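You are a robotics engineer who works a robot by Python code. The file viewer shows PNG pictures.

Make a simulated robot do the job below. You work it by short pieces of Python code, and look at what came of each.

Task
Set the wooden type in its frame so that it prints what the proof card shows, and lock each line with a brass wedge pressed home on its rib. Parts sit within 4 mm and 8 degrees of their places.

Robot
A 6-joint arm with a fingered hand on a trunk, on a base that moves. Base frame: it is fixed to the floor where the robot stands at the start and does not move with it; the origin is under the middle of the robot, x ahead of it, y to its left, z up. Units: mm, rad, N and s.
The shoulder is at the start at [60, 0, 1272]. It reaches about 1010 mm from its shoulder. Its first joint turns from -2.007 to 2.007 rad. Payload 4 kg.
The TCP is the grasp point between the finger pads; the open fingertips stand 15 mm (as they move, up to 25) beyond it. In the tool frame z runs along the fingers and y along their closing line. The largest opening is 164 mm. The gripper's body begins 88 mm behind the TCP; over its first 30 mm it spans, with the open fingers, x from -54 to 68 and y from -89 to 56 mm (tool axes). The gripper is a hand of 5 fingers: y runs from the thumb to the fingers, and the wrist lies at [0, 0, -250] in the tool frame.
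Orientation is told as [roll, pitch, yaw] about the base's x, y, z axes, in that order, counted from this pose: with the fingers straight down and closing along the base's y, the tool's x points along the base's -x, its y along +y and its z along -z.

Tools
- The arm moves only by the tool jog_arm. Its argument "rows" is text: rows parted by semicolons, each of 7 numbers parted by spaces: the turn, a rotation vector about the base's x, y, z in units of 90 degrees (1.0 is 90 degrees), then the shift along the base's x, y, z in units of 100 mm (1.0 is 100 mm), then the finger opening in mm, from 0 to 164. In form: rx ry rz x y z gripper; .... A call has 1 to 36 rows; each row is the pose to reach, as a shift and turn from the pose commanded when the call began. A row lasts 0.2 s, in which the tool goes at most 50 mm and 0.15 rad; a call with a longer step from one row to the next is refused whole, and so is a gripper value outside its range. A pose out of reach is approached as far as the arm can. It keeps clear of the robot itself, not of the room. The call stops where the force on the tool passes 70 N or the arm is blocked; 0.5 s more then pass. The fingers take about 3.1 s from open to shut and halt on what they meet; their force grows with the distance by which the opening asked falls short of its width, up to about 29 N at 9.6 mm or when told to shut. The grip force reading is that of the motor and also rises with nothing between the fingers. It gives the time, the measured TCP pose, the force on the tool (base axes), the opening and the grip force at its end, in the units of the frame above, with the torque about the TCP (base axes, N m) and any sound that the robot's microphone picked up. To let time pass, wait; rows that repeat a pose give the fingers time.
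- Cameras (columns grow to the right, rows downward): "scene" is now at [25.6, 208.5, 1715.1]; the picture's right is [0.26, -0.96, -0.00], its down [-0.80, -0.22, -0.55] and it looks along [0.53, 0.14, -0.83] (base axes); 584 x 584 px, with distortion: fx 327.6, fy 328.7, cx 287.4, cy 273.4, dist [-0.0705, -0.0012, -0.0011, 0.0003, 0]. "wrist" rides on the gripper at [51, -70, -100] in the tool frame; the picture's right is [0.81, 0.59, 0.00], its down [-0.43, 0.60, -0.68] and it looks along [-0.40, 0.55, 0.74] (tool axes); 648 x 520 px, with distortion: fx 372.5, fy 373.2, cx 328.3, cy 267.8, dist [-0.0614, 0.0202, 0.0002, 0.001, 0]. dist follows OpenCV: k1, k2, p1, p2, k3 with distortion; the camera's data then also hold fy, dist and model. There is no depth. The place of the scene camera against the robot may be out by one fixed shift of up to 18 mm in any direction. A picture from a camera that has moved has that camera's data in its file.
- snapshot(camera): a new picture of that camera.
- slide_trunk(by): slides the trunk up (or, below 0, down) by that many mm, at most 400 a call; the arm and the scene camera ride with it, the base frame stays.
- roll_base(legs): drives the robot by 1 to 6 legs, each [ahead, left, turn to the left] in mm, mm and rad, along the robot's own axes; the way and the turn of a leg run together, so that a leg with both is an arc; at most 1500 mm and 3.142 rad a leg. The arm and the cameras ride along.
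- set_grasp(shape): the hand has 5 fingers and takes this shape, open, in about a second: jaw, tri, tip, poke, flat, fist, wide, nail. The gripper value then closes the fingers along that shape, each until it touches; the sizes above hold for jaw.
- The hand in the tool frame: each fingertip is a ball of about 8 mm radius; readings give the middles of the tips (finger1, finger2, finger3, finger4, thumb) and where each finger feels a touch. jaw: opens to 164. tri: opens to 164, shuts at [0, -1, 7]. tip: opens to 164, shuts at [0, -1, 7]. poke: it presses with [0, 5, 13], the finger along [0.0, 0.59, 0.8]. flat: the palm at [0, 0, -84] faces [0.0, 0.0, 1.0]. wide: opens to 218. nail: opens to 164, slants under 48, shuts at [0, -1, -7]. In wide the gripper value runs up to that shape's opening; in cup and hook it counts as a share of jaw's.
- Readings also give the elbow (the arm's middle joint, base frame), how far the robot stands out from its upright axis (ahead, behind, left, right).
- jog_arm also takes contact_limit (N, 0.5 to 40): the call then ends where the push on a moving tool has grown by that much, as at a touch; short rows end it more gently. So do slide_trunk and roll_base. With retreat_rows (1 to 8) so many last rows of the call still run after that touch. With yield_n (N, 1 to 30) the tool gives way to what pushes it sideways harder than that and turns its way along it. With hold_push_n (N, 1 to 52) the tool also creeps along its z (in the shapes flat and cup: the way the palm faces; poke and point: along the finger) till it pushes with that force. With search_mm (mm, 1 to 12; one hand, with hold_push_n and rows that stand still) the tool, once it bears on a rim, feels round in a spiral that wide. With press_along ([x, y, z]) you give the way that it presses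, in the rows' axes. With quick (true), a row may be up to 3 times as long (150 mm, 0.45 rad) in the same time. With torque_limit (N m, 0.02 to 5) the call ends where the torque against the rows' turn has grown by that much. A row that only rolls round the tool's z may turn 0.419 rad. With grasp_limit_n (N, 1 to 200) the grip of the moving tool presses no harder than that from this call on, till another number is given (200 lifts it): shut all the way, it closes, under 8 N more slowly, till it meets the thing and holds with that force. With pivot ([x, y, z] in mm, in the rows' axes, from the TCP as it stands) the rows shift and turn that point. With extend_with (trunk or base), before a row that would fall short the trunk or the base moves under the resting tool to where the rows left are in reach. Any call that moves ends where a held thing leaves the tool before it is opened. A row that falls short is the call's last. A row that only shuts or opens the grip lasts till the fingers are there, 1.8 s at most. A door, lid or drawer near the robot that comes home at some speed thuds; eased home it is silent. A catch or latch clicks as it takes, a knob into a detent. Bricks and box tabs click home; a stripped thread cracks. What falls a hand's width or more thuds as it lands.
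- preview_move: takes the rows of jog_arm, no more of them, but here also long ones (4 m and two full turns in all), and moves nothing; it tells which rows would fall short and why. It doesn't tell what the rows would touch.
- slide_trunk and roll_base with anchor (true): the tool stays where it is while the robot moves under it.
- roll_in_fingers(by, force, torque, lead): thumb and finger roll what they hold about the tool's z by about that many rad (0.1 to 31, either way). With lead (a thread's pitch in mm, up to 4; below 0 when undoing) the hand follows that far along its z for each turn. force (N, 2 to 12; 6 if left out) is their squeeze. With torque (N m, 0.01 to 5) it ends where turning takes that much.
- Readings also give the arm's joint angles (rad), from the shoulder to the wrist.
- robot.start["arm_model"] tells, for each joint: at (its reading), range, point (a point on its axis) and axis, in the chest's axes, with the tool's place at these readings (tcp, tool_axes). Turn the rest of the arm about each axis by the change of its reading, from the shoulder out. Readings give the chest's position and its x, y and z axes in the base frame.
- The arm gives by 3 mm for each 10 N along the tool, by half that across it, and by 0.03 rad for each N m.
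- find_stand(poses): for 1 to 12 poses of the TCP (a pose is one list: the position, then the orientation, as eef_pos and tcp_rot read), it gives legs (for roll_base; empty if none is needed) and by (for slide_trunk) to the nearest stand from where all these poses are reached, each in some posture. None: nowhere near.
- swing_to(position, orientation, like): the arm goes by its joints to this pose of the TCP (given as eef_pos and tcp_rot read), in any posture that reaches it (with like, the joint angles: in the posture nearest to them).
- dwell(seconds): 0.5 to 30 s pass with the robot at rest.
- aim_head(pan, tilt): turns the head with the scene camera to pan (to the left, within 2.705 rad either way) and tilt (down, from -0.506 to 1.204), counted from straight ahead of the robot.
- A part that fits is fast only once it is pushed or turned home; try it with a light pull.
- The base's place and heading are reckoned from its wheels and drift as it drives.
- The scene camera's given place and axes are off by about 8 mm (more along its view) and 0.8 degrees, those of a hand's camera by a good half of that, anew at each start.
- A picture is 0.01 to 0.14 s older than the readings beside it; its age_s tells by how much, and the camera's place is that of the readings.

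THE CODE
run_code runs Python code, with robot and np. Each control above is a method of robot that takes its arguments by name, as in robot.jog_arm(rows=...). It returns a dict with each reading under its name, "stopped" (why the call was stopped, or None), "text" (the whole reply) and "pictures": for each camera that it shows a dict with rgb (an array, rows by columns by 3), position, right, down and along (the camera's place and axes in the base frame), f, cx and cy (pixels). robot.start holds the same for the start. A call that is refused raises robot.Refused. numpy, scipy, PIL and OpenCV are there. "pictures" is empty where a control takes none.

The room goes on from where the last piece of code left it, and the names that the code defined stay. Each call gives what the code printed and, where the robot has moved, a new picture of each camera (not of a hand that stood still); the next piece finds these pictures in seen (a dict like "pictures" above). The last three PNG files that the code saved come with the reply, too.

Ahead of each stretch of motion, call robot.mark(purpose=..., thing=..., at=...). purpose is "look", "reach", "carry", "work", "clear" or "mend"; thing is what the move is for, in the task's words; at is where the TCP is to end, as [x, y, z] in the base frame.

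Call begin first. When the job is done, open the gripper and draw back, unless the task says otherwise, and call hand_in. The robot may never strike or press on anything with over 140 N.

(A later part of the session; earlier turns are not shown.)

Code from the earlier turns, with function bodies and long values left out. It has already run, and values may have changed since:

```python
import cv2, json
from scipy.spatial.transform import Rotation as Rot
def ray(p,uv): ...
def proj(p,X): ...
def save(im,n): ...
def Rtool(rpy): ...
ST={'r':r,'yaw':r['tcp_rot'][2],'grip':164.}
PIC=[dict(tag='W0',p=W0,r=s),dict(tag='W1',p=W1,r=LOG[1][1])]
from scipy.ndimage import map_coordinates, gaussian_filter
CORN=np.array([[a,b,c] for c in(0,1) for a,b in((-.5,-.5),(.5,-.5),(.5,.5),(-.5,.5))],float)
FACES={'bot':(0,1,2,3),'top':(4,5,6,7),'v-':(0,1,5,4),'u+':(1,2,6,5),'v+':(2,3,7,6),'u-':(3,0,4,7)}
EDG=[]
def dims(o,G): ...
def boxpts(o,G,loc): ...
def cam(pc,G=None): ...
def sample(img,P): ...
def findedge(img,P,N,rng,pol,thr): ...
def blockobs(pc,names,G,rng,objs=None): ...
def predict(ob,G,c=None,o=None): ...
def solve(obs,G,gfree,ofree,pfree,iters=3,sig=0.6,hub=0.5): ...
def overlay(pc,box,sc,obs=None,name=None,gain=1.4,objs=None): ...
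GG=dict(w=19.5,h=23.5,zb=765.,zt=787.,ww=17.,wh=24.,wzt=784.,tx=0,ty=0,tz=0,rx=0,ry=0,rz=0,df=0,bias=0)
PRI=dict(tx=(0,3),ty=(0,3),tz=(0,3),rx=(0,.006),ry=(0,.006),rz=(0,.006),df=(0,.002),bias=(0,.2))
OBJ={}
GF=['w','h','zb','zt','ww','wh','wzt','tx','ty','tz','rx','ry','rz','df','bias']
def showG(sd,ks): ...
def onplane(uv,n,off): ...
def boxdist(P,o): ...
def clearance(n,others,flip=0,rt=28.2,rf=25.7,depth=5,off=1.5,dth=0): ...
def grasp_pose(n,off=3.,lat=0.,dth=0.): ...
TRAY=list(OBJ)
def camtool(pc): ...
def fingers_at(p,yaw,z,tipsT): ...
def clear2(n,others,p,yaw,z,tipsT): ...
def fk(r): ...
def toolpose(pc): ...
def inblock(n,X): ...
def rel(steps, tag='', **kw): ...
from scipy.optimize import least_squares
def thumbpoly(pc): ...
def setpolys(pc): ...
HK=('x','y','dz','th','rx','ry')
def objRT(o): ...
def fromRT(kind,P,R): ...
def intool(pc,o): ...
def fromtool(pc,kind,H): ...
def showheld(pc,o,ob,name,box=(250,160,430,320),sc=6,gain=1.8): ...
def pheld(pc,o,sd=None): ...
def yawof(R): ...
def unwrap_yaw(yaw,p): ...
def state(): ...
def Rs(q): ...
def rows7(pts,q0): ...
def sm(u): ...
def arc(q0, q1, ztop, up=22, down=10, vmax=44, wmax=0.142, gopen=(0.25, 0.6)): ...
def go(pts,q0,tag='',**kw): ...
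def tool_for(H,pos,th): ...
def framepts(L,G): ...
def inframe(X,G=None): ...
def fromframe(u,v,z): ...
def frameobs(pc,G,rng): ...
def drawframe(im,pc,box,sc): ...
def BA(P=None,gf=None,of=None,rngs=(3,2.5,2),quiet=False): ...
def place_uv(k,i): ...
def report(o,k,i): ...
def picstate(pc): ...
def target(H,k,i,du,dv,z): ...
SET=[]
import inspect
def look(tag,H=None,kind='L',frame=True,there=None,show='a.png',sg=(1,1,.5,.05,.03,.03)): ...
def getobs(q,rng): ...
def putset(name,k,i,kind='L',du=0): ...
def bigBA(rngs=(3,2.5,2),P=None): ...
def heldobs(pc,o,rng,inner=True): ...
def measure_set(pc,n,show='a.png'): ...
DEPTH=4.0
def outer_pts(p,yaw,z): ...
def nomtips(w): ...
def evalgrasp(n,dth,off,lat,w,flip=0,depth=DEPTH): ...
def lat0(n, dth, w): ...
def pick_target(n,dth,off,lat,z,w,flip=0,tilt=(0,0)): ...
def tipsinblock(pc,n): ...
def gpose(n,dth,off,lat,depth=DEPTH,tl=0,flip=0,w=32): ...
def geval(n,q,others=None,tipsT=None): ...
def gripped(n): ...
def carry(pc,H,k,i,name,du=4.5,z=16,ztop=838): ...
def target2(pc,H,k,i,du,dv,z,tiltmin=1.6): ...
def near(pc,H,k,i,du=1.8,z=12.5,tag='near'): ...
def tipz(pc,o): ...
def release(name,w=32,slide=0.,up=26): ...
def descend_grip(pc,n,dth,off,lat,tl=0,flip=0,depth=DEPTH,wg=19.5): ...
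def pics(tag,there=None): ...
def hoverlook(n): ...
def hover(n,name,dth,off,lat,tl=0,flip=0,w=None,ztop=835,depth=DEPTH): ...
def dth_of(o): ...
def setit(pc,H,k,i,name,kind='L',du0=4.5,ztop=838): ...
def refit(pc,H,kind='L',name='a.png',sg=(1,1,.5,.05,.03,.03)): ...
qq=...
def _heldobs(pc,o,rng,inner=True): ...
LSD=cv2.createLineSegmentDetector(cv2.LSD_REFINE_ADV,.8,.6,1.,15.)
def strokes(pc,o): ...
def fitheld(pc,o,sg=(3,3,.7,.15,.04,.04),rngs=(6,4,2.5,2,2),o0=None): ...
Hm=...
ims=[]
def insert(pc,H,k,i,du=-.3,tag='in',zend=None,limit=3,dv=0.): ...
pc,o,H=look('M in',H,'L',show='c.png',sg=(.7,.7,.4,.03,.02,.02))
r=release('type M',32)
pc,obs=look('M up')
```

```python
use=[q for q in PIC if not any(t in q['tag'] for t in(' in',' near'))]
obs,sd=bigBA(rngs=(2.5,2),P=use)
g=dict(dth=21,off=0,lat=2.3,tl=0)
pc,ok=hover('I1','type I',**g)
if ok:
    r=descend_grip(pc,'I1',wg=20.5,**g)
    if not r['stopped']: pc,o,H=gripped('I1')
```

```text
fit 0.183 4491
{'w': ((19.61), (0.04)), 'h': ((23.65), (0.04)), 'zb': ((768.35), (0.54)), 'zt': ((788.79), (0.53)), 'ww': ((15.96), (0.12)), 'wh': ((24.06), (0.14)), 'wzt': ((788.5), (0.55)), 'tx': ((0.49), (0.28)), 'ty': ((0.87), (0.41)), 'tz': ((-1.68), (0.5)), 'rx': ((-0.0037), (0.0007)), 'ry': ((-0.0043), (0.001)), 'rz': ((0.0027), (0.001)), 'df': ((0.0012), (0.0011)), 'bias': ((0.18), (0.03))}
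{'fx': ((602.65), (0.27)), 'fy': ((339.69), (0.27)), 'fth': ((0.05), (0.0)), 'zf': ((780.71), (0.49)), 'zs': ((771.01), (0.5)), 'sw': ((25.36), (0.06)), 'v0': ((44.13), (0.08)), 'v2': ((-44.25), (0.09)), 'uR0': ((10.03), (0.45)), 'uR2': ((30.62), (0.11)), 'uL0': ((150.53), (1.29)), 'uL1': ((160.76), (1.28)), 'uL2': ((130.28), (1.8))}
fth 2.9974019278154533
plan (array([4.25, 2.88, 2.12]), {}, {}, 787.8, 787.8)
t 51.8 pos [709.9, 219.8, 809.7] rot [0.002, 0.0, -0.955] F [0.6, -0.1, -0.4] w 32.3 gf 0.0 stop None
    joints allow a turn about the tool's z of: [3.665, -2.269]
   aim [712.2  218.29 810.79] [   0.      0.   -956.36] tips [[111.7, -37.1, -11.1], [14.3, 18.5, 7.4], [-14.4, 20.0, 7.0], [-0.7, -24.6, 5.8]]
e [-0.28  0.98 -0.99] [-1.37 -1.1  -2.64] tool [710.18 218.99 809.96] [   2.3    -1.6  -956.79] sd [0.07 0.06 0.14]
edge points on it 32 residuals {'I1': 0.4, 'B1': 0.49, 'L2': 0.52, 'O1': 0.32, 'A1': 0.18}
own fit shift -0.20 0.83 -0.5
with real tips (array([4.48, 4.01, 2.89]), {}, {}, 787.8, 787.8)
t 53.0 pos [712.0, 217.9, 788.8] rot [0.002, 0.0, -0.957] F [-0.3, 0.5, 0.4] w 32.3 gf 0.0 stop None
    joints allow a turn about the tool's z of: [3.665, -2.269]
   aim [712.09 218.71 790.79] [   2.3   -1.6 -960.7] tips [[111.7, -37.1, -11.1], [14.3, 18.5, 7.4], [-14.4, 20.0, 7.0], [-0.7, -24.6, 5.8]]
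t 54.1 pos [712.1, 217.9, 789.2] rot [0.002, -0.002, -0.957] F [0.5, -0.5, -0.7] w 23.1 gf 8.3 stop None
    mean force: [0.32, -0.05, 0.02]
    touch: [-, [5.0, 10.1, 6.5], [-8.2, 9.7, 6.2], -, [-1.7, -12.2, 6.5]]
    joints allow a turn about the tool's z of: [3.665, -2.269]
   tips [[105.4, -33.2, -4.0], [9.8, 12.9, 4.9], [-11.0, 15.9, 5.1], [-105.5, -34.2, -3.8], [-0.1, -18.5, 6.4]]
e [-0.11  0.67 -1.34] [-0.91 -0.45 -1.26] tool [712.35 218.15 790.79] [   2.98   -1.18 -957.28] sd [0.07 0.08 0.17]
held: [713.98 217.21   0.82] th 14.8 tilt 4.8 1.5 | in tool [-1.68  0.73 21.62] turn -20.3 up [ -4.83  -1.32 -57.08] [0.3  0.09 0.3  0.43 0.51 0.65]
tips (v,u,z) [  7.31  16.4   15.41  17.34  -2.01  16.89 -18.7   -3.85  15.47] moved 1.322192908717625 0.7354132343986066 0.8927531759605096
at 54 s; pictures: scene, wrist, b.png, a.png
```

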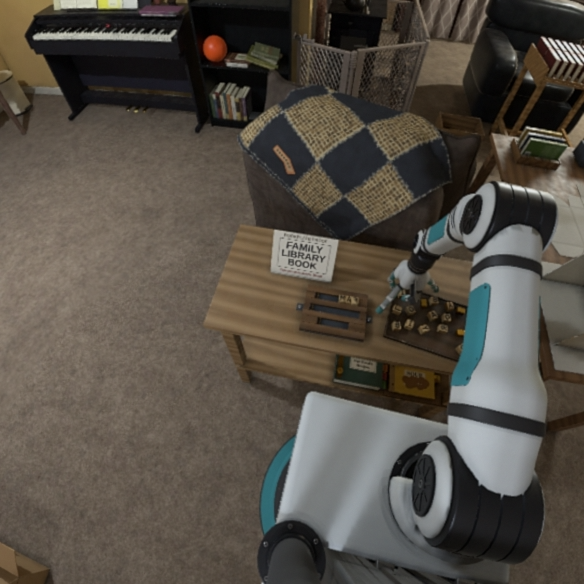

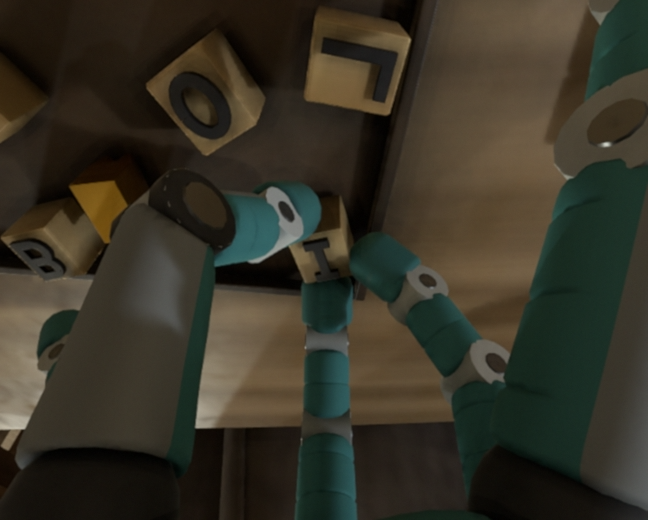

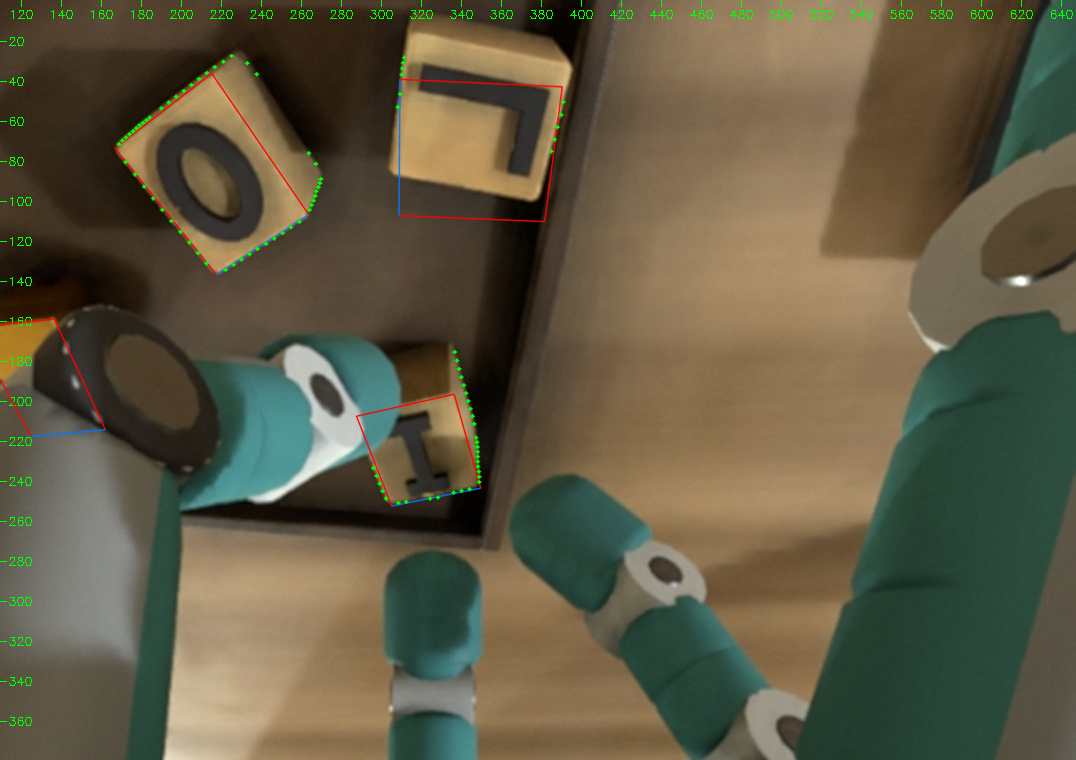

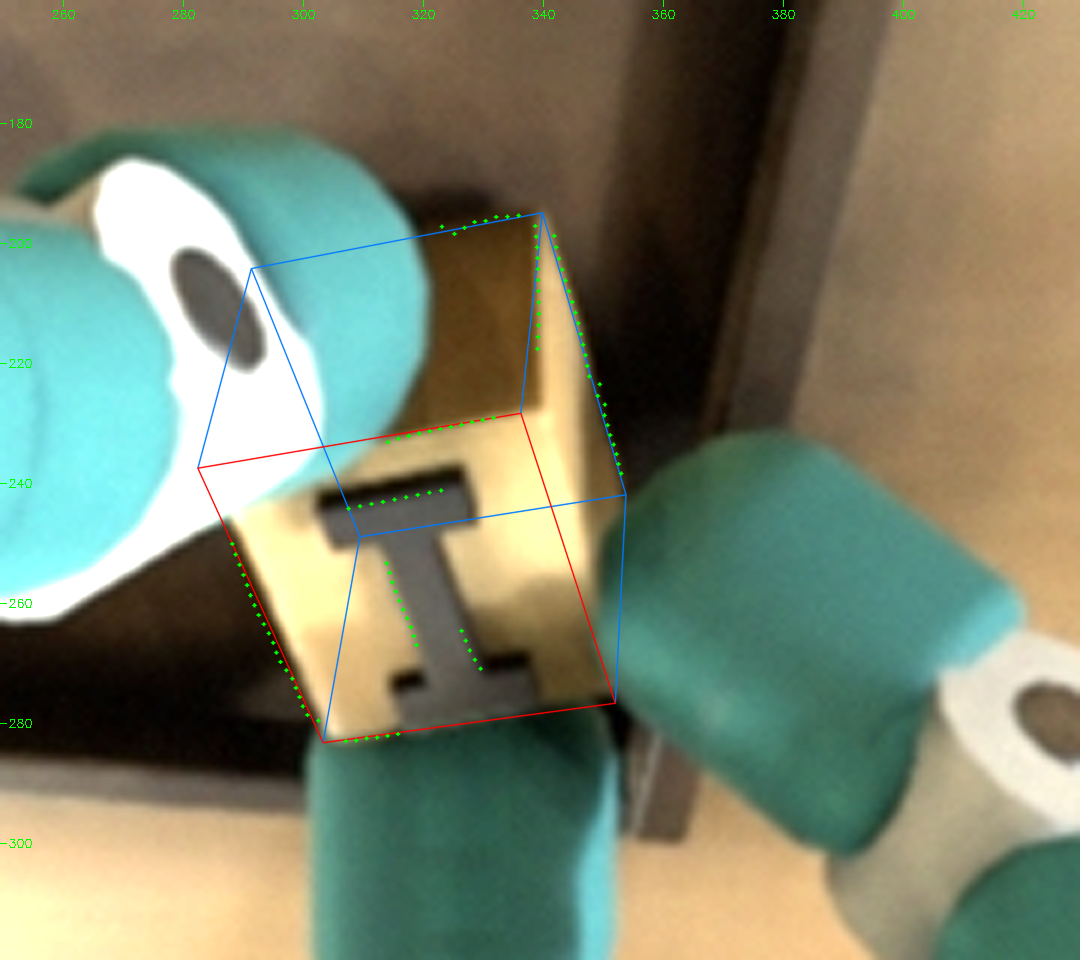

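```python
def shrink(L,o,G,am):
    w,h,zb,zt=dims(o,G);L=L.copy();am=np.broadcast_to(am,(len(L),))
    for j,d in((0,w),(1,h)):
        m=np.abs(np.abs(L[:,j])-.5)<1e-6;L[m,j]*=1-2*am[m]/d
    m0=np.abs(L[:,2])<1e-6;m1=np.abs(L[:,2]-1)<1e-6;L[m0,2]=am[m0]/(zt-zb);L[m1,2]=1-am[m1]/(zt-zb);return L
def predict(ob,G,c=None,o=None):
    c=c or cam(ob['pc'],G)
    if ob['obj']=='frame': X=framepts(ob['L'],G);bias=ob['B']*G['bias']
    else:
        o=o or OBJ[ob['obj']];rho=G['rho'] if o['kind']=='L' else 0.
        X=boxpts(o,G,shrink(ob['L'],o,G,rho));bias=G['bias']+rho*c['f']/((X-c['position'])@c['along'])
    return (((proj(c,X)-ob['Q'])*ob['N']).sum(1)+bias)*ob.get('w',1)
GG['rho']=.6;PRI['rho']=(.7,.5);GF.append('rho')
# the L has moved: give it a new name from the M's lift on
OBJ['L2o']=dict(OBJ['L2']);iM=[i for i,q in enumerate(PIC) if q['tag']=='M grip'][0]
for q in PIC[:iM+1]: q['there']=['L2o' if n=='L2' else n for n in q['there']]
ph=[q for q in PIC if q['tag']=='I1 hover'][0]
o_=dict(OBJ['L2']);o_['x']-=3;o_['y']+=1.5;o_['th']+=np.radians(6)
for rng in(6,4,3):
    OBJ['L2'].update(o_);solve(blockobs(ph,['L2'],GG,rng),GG,[],['L2'],[],hub=rng/3);o_=dict(OBJ['L2'])
use=[q for q in PIC if not any(t in q['tag'] for t in(' in',' near'))]
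obs,sd=bigBA(rngs=(3,2.5,2),P=use)
print({n:(round(OBJ[n]['x'],1),round(OBJ[n]['y'],1),round(np.degrees(OBJ[n]['th']),1)) for n in('L2o','L2')})
overlay(ph,(110,0,648,380),2,obs,name='b.png');
```

```text
fit 0.155 4697
{'w': ((20.15), (0.06)), 'h': ((24.18), (0.05)), 'zb': ((767.92), (0.54)), 'zt': ((789.15), (0.53)), 'ww': ((16.13), (0.12)), 'wh': ((24.2), (0.13)), 'wzt': ((788.4), (0.54)), 'tx': ((0.65), (0.25)), 'ty': ((1.07), (0.4)), 'tz': ((-1.54), (0.48)), 'rx': ((-0.0048), (0.0007)), 'ry': ((-0.0037), (0.0009)), 'rz': ((0.0025), (0.0009)), 'df': ((-0.0002), (0.001)), 'bias': ((0.1), (0.03)), 'rho': ((1.02), (0.09))}
{'fx': ((602.62), (0.25)), 'fy': ((339.72), (0.26)), 'fth': ((0.05), (0.0)), 'zf': ((780.71), (0.49)), 'zs': ((771.06), (0.5)), 'sw': ((25.3), (0.05)), 'v0': ((44.13), (0.08)), 'v2': ((-44.25), (0.08)), 'uR0': ((10.02), (0.45)), 'uR2': ((30.56), (0.11)), 'uL0': ((150.04), (1.29)), 'uL1': ((160.24), (1.28)), 'uL2': ((129.79), (1.58))}
fth 2.9499945925779745
{'L2o': (np.float64(655.8), np.float64(226.2), np.float64(-94.1)), 'L2': (np.float64(651.5), np.float64(226.5), np.float64(-100.5))}
at 54 s; pictures: b.png
```

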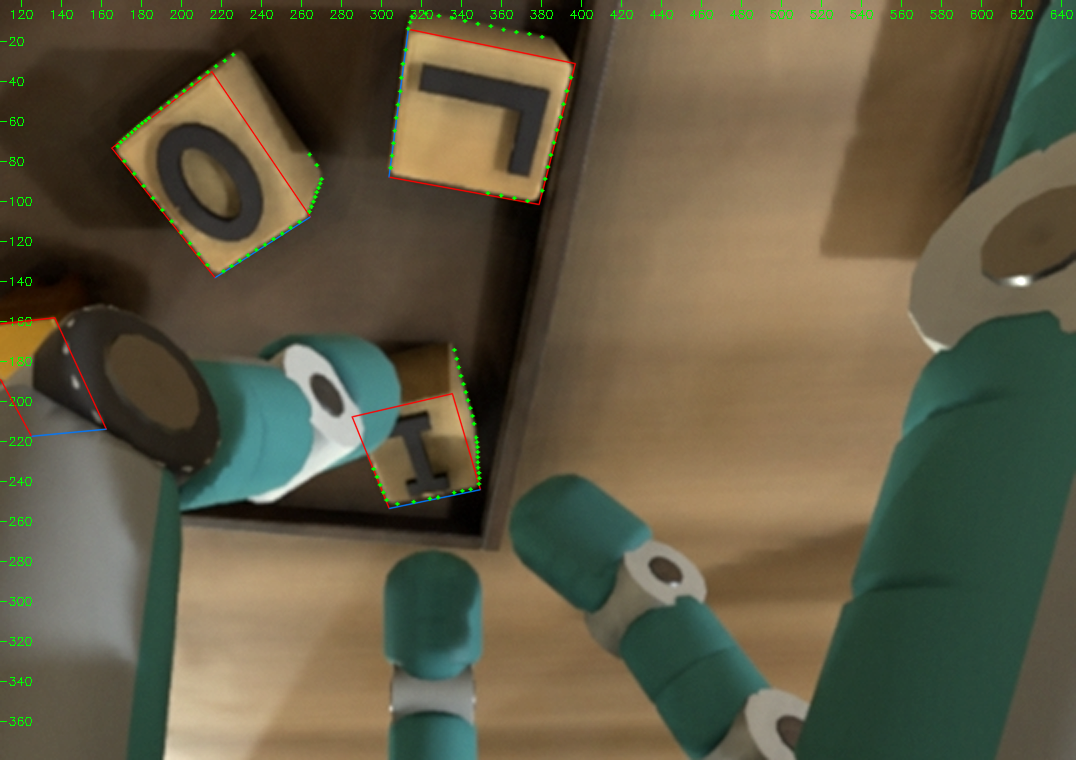

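```python
def fitheld(pc,o,sg=(3,3,.7,.15,.04,.04),rngs=(6,4,2.5,2,2),o0=None):
    o=dict(o);[o.setdefault(k,0.) for k in HK];x0=np.array([(o0 or o).get(k,0) for k in HK]);c=cam(pc);st=[]
    rho=GG['rho'] if o['kind']=='L' else .1
    for n_,rng in enumerate(rngs):
        ob=heldobs(pc,o,rng)
        if n_>=len(rngs)-2 and not pc.get('nostroke'): st=[(a_,Q,ray(c,Q)) for a_,Q in strokes(pc,o)]
        L=np.vstack([b['L'] for b in ob]);N=np.vstack([b['N'] for b in ob]);Q=np.vstack([b['Q'] for b in ob]);w=np.concatenate([np.full(len(b['L']),b['w']) for b in ob])
        L=shrink(L,o,GG,np.where(w==1,rho,.35*rho));bias=(GG['bias']+rho*c['f']/((boxpts(o,GG,L)-c['position'])@c['along']))*(w==1)
        h=rng/4;rob=lambda e,h:np.sign(e)*h*np.sqrt(np.log1p((e/h)**2))
        def f(x):
            oo=dict(o,**dict(zip(HK,x)))
            e=((proj(c,boxpts(oo,GG,L))-Q)*N).sum(1)+bias;E=[rob(e,h)*w/.7,(x-x0)/sg]
            if st:
                p,R=objRT(oo);cp=(c['position']-p)@R
                for a_,_,d in st:
                    d=d@R;X=cp+d*((22.5-cp[2])/d[:,2:3]);y=X[:,1-a_];E.append(rob((y-y.mean())*(2.6 if a_==0 else 2.),.35)/.25)
            return np.concatenate(E)
        S=least_squares(f,[o[k] for k in HK],x_scale=[1,1,1,.05,.05,.05]);o.update(dict(zip(HK,S.x)))
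    sd=np.sqrt(np.diag(np.linalg.inv(S.jac.T@S.jac)))
    return o,ob+[dict(Q=q[1],L=[],obj='stroke') for q in st],sd
pc=PIC[-1];o,ob,sd=fitheld(pc,dict(OBJ['I1'],dz=.3),sg=(3,3,.4,.15,.04,.04),rngs=(8,6,4,2.5,2));H=pheld(pc,o,sd);pc['held']=o;showheld(pc,o,ob,'d.png',gain=2.2)
for n in SET: print(n,end=' ');measure_set([q for q in PIC if q['tag']==n[1]+' up'][0],n,show=None)
def setit(pc,H,k,i,name,kind='L',du0=4.5,ztop=838,z0=16):
    r=carry(pc,H,k,i,name,du=du0,ztop=ztop,z=z0)
    if r['stopped']: return None
    pc,o,H=look(name+' over',H,kind,show='a.png',sg=(1.3,1.3,.4,.07,.04,.04));d=report(o,k,i)
    if abs(d[1])>5 or abs(dth_of(o))>12: return pc,o,H,False
    r=near(pc,H,k,i,du=1.9)
    pc,o,H=look(name+' near',H,kind,show='b.png',sg=(1,1,.3,.05,.03,.03));d=report(o,k,i)
    if r['stopped'] or abs(d[1])>1. or abs(dth_of(o))>3.5 or d[0]<-.3: return pc,o,H,False
    r=insert(pc,H,k,i,du=.3)
    pc,o,H=look(name+' in',H,kind,show='c.png',sg=(.7,.7,.3,.03,.02,.02));d=report(o,k,i)
    return pc,o,H,d[2]<5
pc,o,H,ok=setit(pc,H,0,3,'type I, fourth in the first line');print(ok,ST['r']['fingertips'])
```

```text
held: [713.83 217.14   0.98] th 15.0 tilt 4.8 1.6 | in tool [-1.53  0.66 21.87] turn -20.2 up [ -4.87  -1.27 -57.08] [0.3  0.12 0.31 0.44 0.56 0.67]
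sF bottom: du 0.79 dv -0.77 z 0.05  dth 0.43 tilt 0.08 0.16
sA bottom: du 0.15 dv -0.79 z -0.09  dth -0.53 tilt -0.51 -0.13
sM bottom: du 0.40 dv -0.08 z -0.00  dth -0.41 tilt -0.04 -0.03
t 56.6 pos [641.1, 433.6, 809.1] rot [-0.024, -0.086, -1.167] F [0.7, 0.0, 0.0] w 22.1 gf 4.6 stop None
    touch: [-, [3.9, 11.4, 5.9], [-9.6, 9.7, 6.7], -, [-1.5, -12.4, 6.4]]
    joints allow a turn about the tool's z of: [2.793, -3.142]
   aim [640.78 430.85 808.73] [  -22.23   -85.17 -1165.31] tips [[91.4, -30.3, 4.3], [10.1, 14.5, 6.3], [-12.0, 16.1, 7.5], [-0.1, -18.5, 6.4]]
e [-0.11 -0.8  -0.21] [ 0.49 -0.3  -0.77] tool [641.02 432.84 808.27] [  -25.79   -85.98 -1168.25] sd [0.05 0.11 0.09]
held: [642.15 429.19  18.33] th 0.0 tilt -3.8 1.2 | in tool [-1.89  0.18 22.26] turn -22.9 up [ -1.94   1.1  -57.26] [0.26 0.11 0.31 0.49 0.47 0.6 ]
bottom: du 5.90 dv -0.05 z 15.20  dth -2.93 tilt -3.75 1.21
t 57.6 pos [640.9, 426.6, 806.1] rot [0.012, -0.046, -1.121] F [0.8, -0.9, 0.4] w 22.2 gf 6.3 stop None
    touch: [-, [4.5, 10.7, 5.9], [-9.6, 9.5, 6.1], -, [-1.6, -12.8, 5.3]]
    joints allow a turn about the tool's z of: [2.967, -2.967]
   aim [640.76 427.54 805.72] [   12.4    -41.85 -1119.5 ] tips [[90.6, -29.5, 3.9], [10.1, 14.5, 6.3], [-11.4, 15.4, 6.9], [-0.1, -18.5, 6.4]]
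e [ 0.02 -0.42 -0.27] [-0.06  0.59 -0.96] tool [640.67 426.72 806.01] [   12.2    -44.6  -1122.75] sd [0.04 0.11 0.09]
held: [642.37 424.21  15.86] th 2.9 tilt -0.9 -0.0 | in tool [-2.01  0.17 22.34] turn -22.8 up [ -1.76   1.05 -57.26] [0.23 0.09 0.24 0.43 0.47 0.61]
bottom: du 0.91 dv -0.09 z 12.73  dth -0.07 tilt -0.86 -0.03
zend 3.271518277300041
t 58.6 pos [640.3, 425.0, 797.2] rot [0.012, -0.046, -1.121] F [-0.1, 0.1, 0.0] w 22.2 gf 5.4 stop None
    touch: [-, [4.4, 11.2, 5.5], [-8.5, 10.1, 5.6], -, [-2.1, -13.2, 6.7]]
    joints allow a turn about the tool's z of: [2.967, -2.967]
   aim [640.79 426.11 796.55] [   12.2    -44.6  -1121.57] tips [[90.6, -29.5, 3.9], [10.4, 13.0, 6.4], [-12.4, 16.3, 7.5], [-0.1, -18.5, 6.4]]
e [-0.17  0.52  0.85] [ 0.21  0.12 -1.12] tool [641.24 425.99 797.33] [   10.25   -43.94 -1123.01] sd [0.04 0.12 0.09]
held: [642.87 423.31   7.41] th 2.7 tilt 1.7 -0.5 | in tool [-2.16  0.09 22.11] turn -23.0 up [ -3.78  -0.62 -57.17] [0.34 0.1  0.26 0.41 0.46 0.64]
bottom: du -0.02 dv 0.37 z 4.28  dth -0.28 tilt 1.66 -0.54
True [[90.6, -29.5, 3.9], [10.4, 13.0, 6.4], [-12.4, 16.3, 7.5], [-90.9, -28.6, 5.0], [-0.1, -18.5, 6.4]]
at 59 s; pictures: scene, wrist, a.png, b.png, c.png
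```

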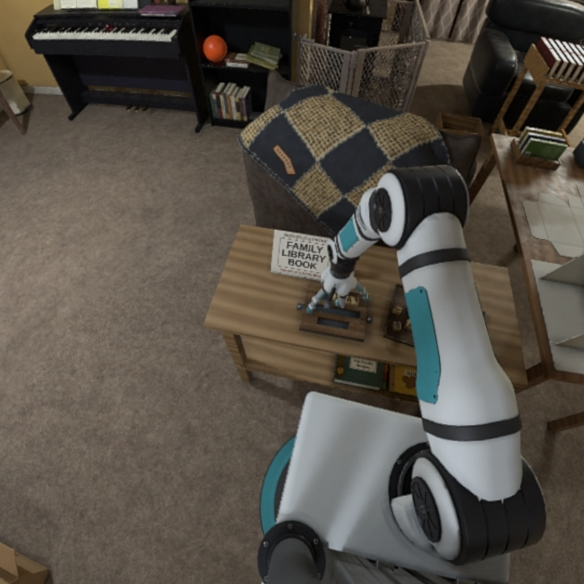

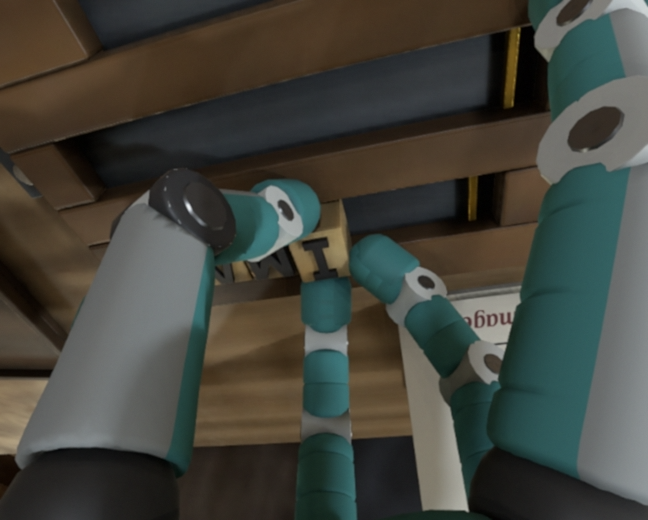

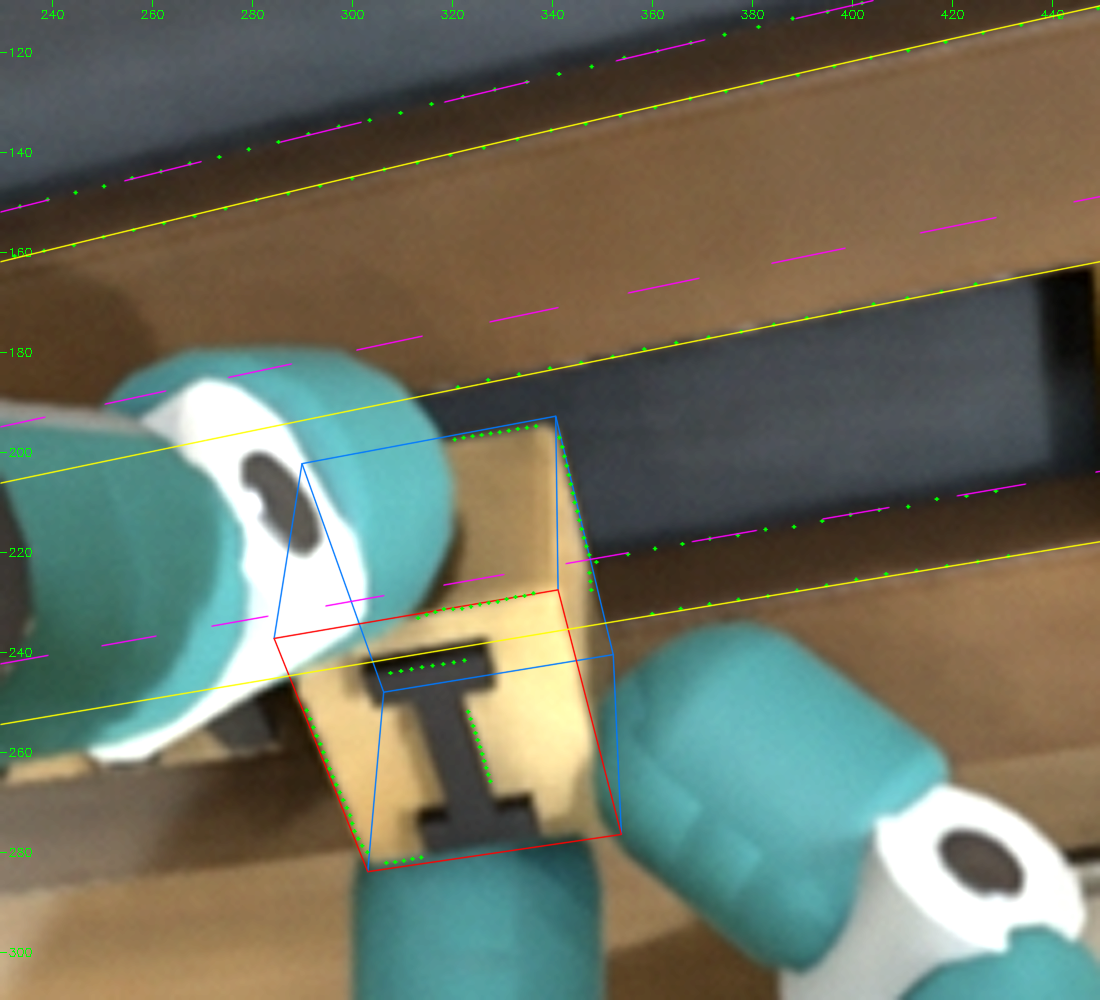

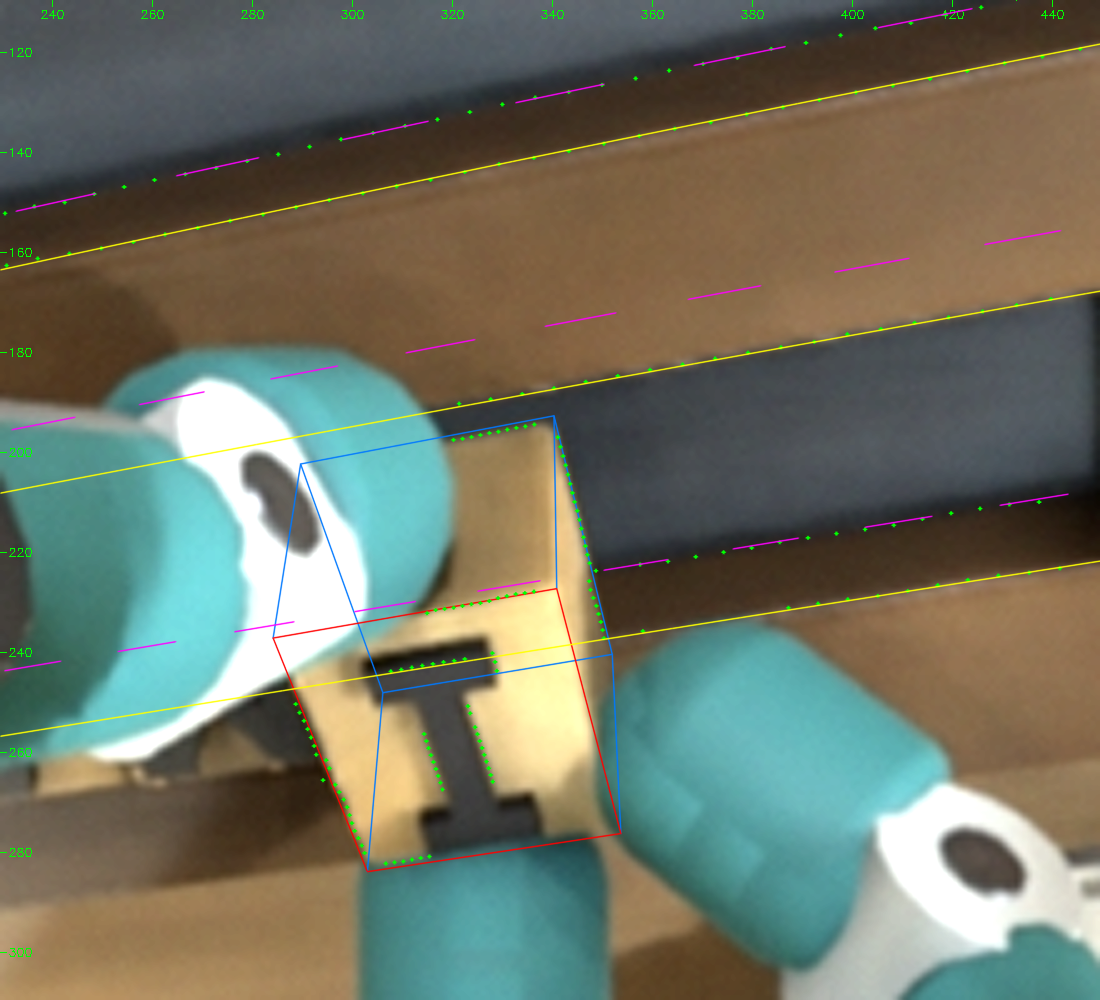

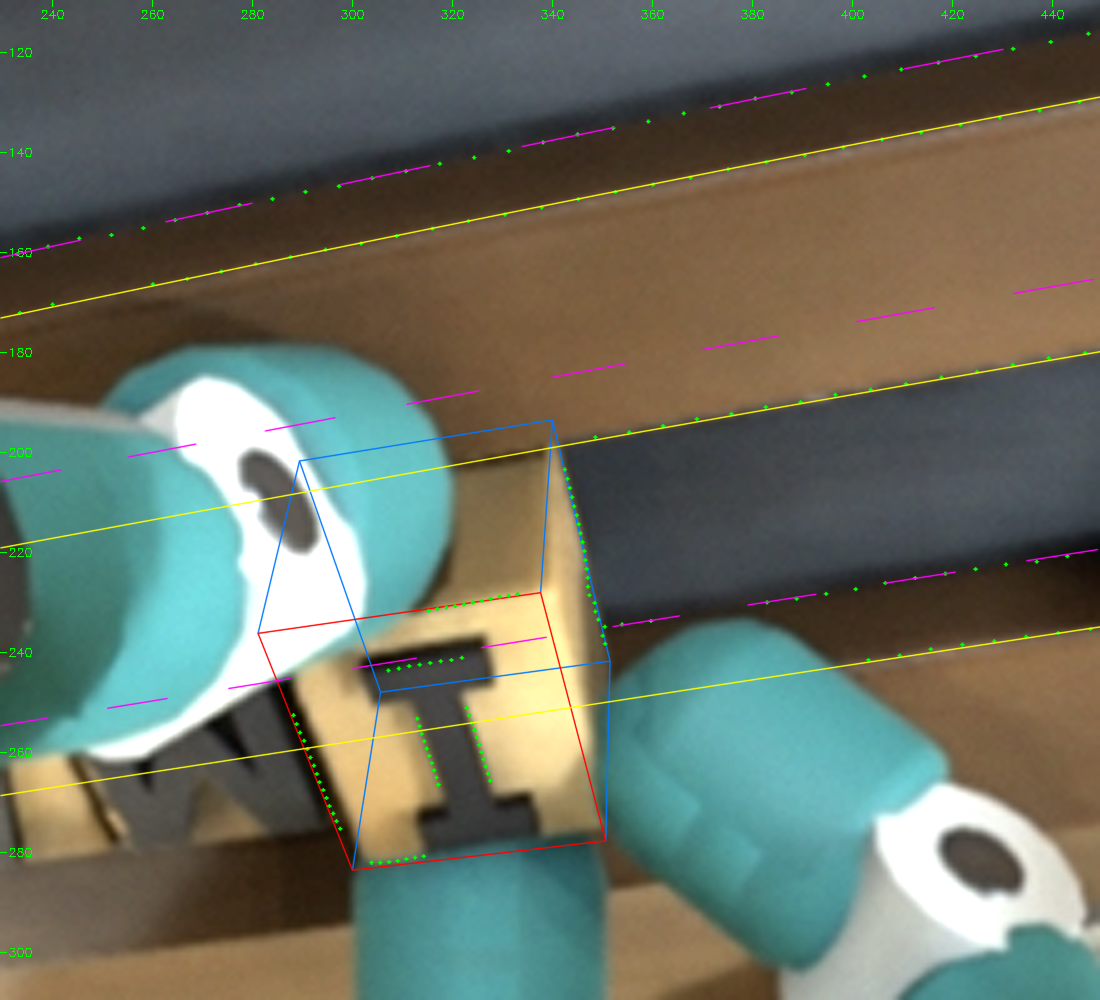

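```python
r=release('type I',32)
putset('sI',0,3,du=0)
_h0=_heldobs
def _heldobs(pc,o,rng,inner=True):
    out=_h0(pc,o,rng,inner);sm_,lum,ch,rb,m,f2,teal=pc['pre']
    for b in out:
        if b['w']==1:
            t,ok,g=findedge(lum,b['Q']-.8*b['N'],b['N'],1.75,-1,5);Qn=b['Q']+(t[:,None]-.8)*b['N']
            li,lo=sample(lum,Qn-2*b['N']),sample(lum,b['Q']+1.5*b['N']);lm=sample(lum,b['Q'])
            use_=ok&(lo<.6*li)&((lm-lo)<.45*(li-lo))
            b['Q']=np.where(use_[:,None],Qn,b['Q'])
    return out
for q in PIC[-4:]:
    o_,_,_=refit(q,intool(q,q['held']),sg=(1,1,.3,.05,.05,.05))
pc,obs=look('I up');measure_set(pc,'sI')
OUT=([111,-36,-9],[105,-34,-4],[101,-33,-2.5])
for n in('L1','L2','Y2'):
  for dth in(17,21,25): print(n,dth,geval(n,gpose(n,dth,0,2.3)))
for dth in(-17,-21,-25): print('Y1 flip',dth,geval('Y1',gpose('Y1',dth,0,2.3,flip=1)))
```

```text
t 60.6 pos [641.6, 426.4, 821.9] rot [0.014, -0.044, -1.123] F [-0.1, -0.1, -0.1] w 32.0 gf 0.1 stop None
    joints allow a turn about the tool's z of: [2.967, -2.967]
   tips [[111.3, -36.2, -9.3], [13.4, 19.3, 6.7], [-14.4, 19.4, 7.4], [-112.0, -36.1, -10.5], [0.6, -24.6, 5.8]]
held: [713.69 216.83   0.8 ] th 13.8 tilt 1.4 1.8 | in tool [-1.71  0.37 22.05] turn -21.4 up [ -2.17   0.85 -57.25] [0.25 0.09 0.25 0.39 0.42 0.59]
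held: [642.33 429.    18.14] th -0.3 tilt -4.2 1.3 | in tool [-2.12  0.27 22.47] turn -23.2 up [ -1.57   1.32 -57.26] [0.23 0.1  0.26 0.46 0.42 0.62]
held: [642.57 424.04  15.71] th 2.3 tilt -1.6 -0.3 | in tool [-2.23  0.27 22.5 ] turn -23.3 up [ -1.04   1.14 -57.28] [0.24 0.08 0.25 0.37 0.37 0.62]
held: [642.84 423.37   7.47] th 2.7 tilt 2.0 -0.8 | in tool [-2.09  0.09 22.05] turn -23.0 up [ -3.97  -0.97 -57.15] [0.39 0.09 0.28 0.39 0.48 0.77]
e [-0.05  0.63 -0.12] [ 0.69 -0.31 -0.23] tool [641.51 426.4  822.59] [   14.34   -45.22 -1122.51] sd [0.06 0.13 0.11]
bottom: du -0.16 dv -0.83 z -0.04  dth 0.31 tilt 0.05 0.23
L1 17 (array([3.19, 2.13, 2.38]), {'K': -0.1}, {'Y1': 1.6}, 785.6, 785.6)
L1 21 (array([3.96, 2.61, 1.85]), {'K': -0.2}, {}, 785.6, 785.6)
L1 25 (array([4.78, 2.98, 1.21]), {'K': 0.2}, {}, 785.6, 785.6)
L2 17 (array([3.19, 2.13, 2.38]), {'O1': 1.1}, {}, 785.6, 785.6)
L2 21 (array([3.96, 2.61, 1.85]), {}, {}, 785.6, 785.6)
L2 25 (array([4.78, 2.98, 1.21]), {}, {}, 785.6, 785.6)
Y2 17 (array([3.19, 2.13, 2.38]), {}, {'L2': -5.8}, 785.6, 785.6)
Y2 21 (array([3.96, 2.61, 1.85]), {}, {'L2': -5.3}, 785.6, 785.6)
Y2 25 (array([4.78, 2.98, 1.21]), {}, {'L2': 0.9}, 785.6, 785.6)
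Y1 flip -17 (array([2.13, 3.19, 2.38]), {'O2': -2.1}, {}, 785.6, 785.6)
Y1 flip -21 (array([2.61, 3.96, 1.85]), {'O2': -2.9}, {}, 785.6, 785.6)
Y1 flip -25 (array([2.98, 4.78, 1.21]), {'O2': -2.8}, {}, 785.6, 785.6)
at 61 s; pictures: scene, wrist, a.png
```

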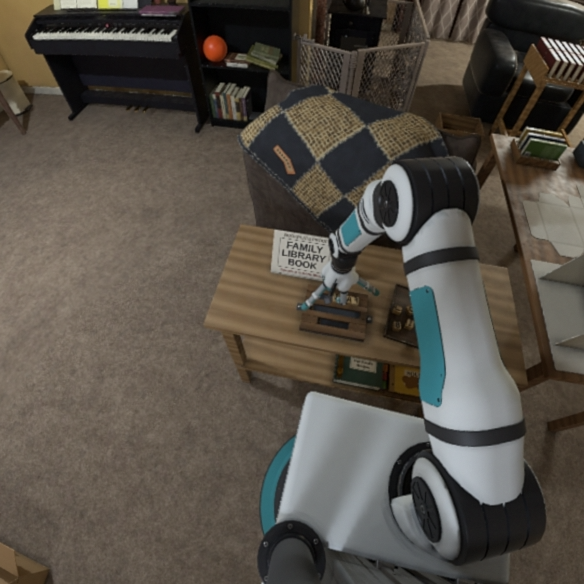

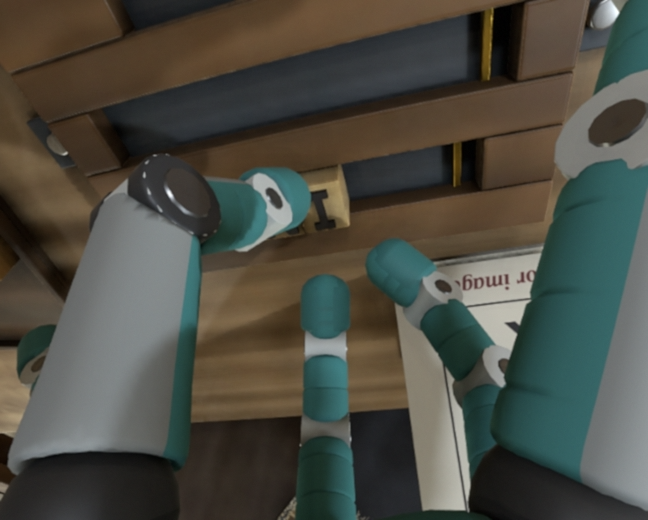

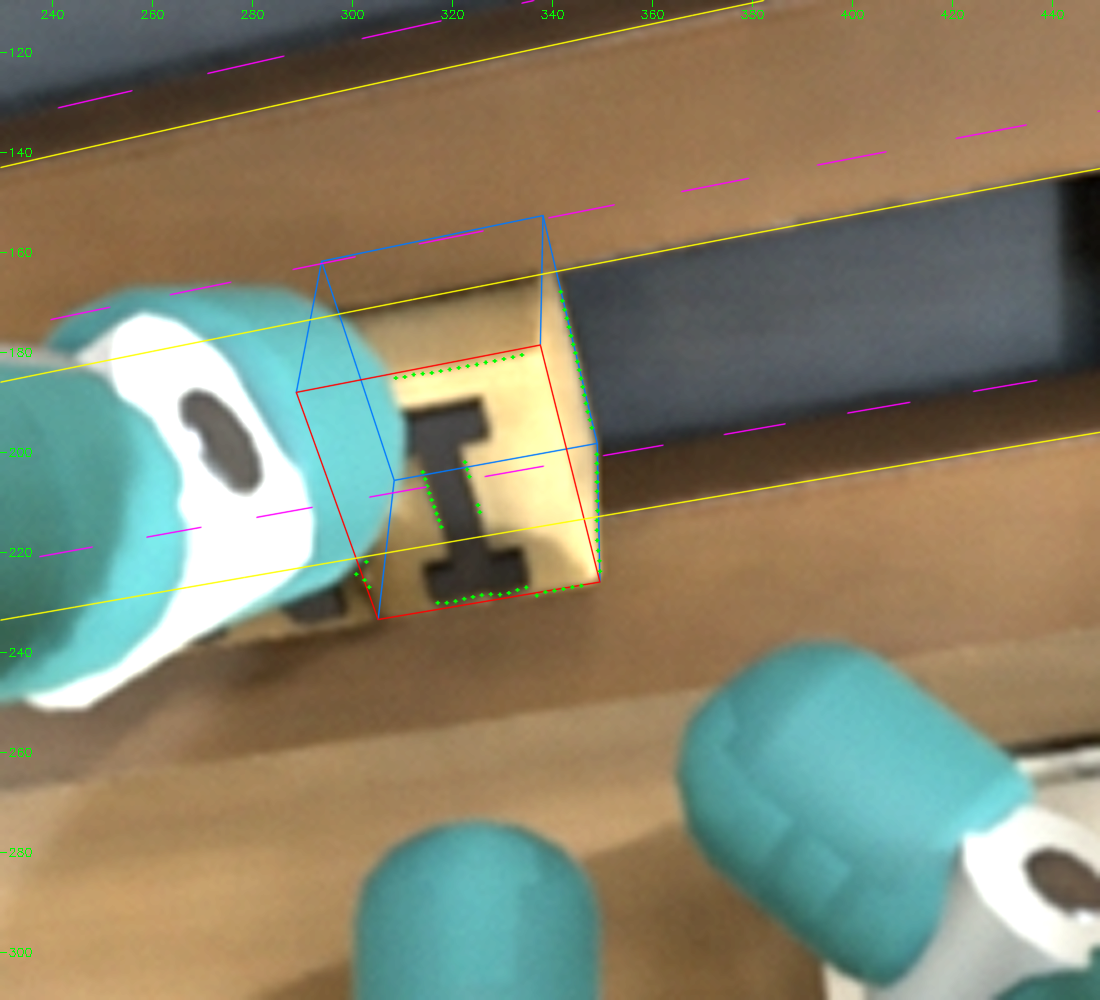

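```python
def gpose(n,dth,off,lat,depth=DEPTH,tl=0,flip=0,w=32):
    tl,pt=(tl,0) if np.isscalar(tl) else tl
    o=OBJ[n];v=np.array([np.cos(o['th']),np.sin(o['th']),0]);u=np.array([-v[1],v[0],0])
    R=Rot.from_rotvec(v*np.radians(tl)+u*np.radians(pt)).as_matrix()@Rtool([0,0,o['th']+np.radians(dth)+flip*np.pi-np.pi/2])
    C=np.array([o['x'],o['y'],GG['zt']-depth])+off*v+lat*u;P=C-R@[0,0,6.];e=yawof(R)
    return np.r_[P,e[0],e[1],unwrap_yaw(e[2],P),w]
def gripped(n):
    if n in TRAY: TRAY.remove(n)
    pc,obs=look(n+' grip',frame=False);o=dict(OBJ[n],dz=.2)
    o,ob,sd=fitheld(pc,o,sg=(3,3,.3,.15,.012,.012),rngs=(8,6,4,2.5,2));H=pheld(pc,o,sd);showheld(pc,o,ob,'a.png',gain=2.2);pc['held']=o
    P,R=toolpose(pc);p,r_=objRT(o);print('tips (v,u,z)',((P+np.array(pc['r']['fingertips'])@R.T-p)@r_)[[1,2,4]].ravel(),'moved %.1f %.1f %.1f'%(o['x']-OBJ[n]['x'],o['y']-OBJ[n]['y'],np.degrees(o['th']-OBJ[n]['th'])))
    return pc,o,H
def pick(n,name,g,wg=20.3,**kw):
    pc,ok=hover(n,name,**g,**kw)
    if not ok: return pc,None,None
    r=descend_grip(pc,n,wg=wg,**g)
    if r['stopped']: return pc,None,None
    return gripped(n)
DEPTH=3.8
pc,o,H=pick('L2','type L',dict(dth=21,off=-.3,lat=2.,tl=(-3.5,1.5),depth=3.8))
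```

```text
plan (array([3.6 , 2.31, 2.13]), {}, {}, 782.5, 792.2)
t 64.0 pos [653.3, 225.9, 812.3] rot [-0.044, -0.048, -2.959] F [-0.5, 0.0, -0.8] w 32.0 gf 0.1 stop None
    joints allow a turn about the tool's z of: [1.745, -4.189]
   aim [653.87 226.21 811.33] [  -46.37   -47.63 -2957.53] tips [[111.3, -36.2, -9.3], [13.4, 19.3, 6.7], [-14.4, 19.4, 7.4], [0.6, -24.6, 5.8]]
e [-0.9   0.91 -0.49] [-0.68  0.45 -0.93] tool [653.97 226.19 812.25] [  -42.36   -46.54 -2958.62] sd [0.09 0.11 0.18]
edge points on it 34 residuals {'L2': 0.12, 'O1': 0.26, 'A1': 0.17, 'O2': 0.27, 'K': 0.52, 'R1': 0.18, 'I2': 0.2, 'Y2': 0.29, 'B2': 0.17, 'W1': 0.84, 'W3': 0.23, 'R2': 0.1}
own fit shift -0.04 -0.26 -0.4
with real tips (array([3.29, 2.84, 3.37]), {}, {}, 782.5, 792.2)
t 65.3 pos [653.2, 225.6, 790.0] rot [-0.041, -0.048, -2.958] F [0.0, 1.1, 0.1] w 32.0 gf 0.2 stop None
    joints allow a turn about the tool's z of: [1.745, -4.189]
   aim [653.84 226.09 791.33] [  -42.36   -46.54 -2961.3 ] tips [[111.3, -36.2, -9.3], [13.4, 19.3, 6.7], [-14.4, 19.4, 7.4], [0.6, -24.6, 5.8]]
t 66.2 pos [653.1, 225.5, 790.4] rot [-0.042, -0.045, -2.957] F [-0.1, -0.2, 0.7] w 23.1 gf 8.3 stop None
    mean force: [0.25, -0.02, -0.04]
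    touch: [-, [5.2, 10.5, 6.5], [-8.8, 9.1, 6.8], -, [-2.2, -12.6, 6.1]]
    joints allow a turn about the tool's z of: [1.745, -4.189]
   tips [[106.0, -34.1, -4.6], [10.1, 13.2, 5.6], [-10.6, 15.2, 7.5], [-107.4, -34.9, -6.5], [-0.1, -18.6, 6.4]]
e [-2.65  1.35 -0.65] [-0.4   1.02  0.26] tool [653.22 225.06 791.36] [  -42.06   -45.7  -2956.75] sd [0.17 0.15 0.19]
held: [651.11 224.36   0.17] th -100.9 tilt -0.4 -0.9 | in tool [-1.14  1.28 23.31] turn -21.4 up [ -3.46  -2.93 -57.12] [0.1  0.19 0.24 0.45 0.52 0.39]
tips (v,u,z) [  7.44  16.09  16.37  16.81  -2.56  15.62 -18.45  -4.98  17.81] moved -0.4 -2.0 -0.1
at 66 s; pictures: scene, wrist, b.png, a.png
```

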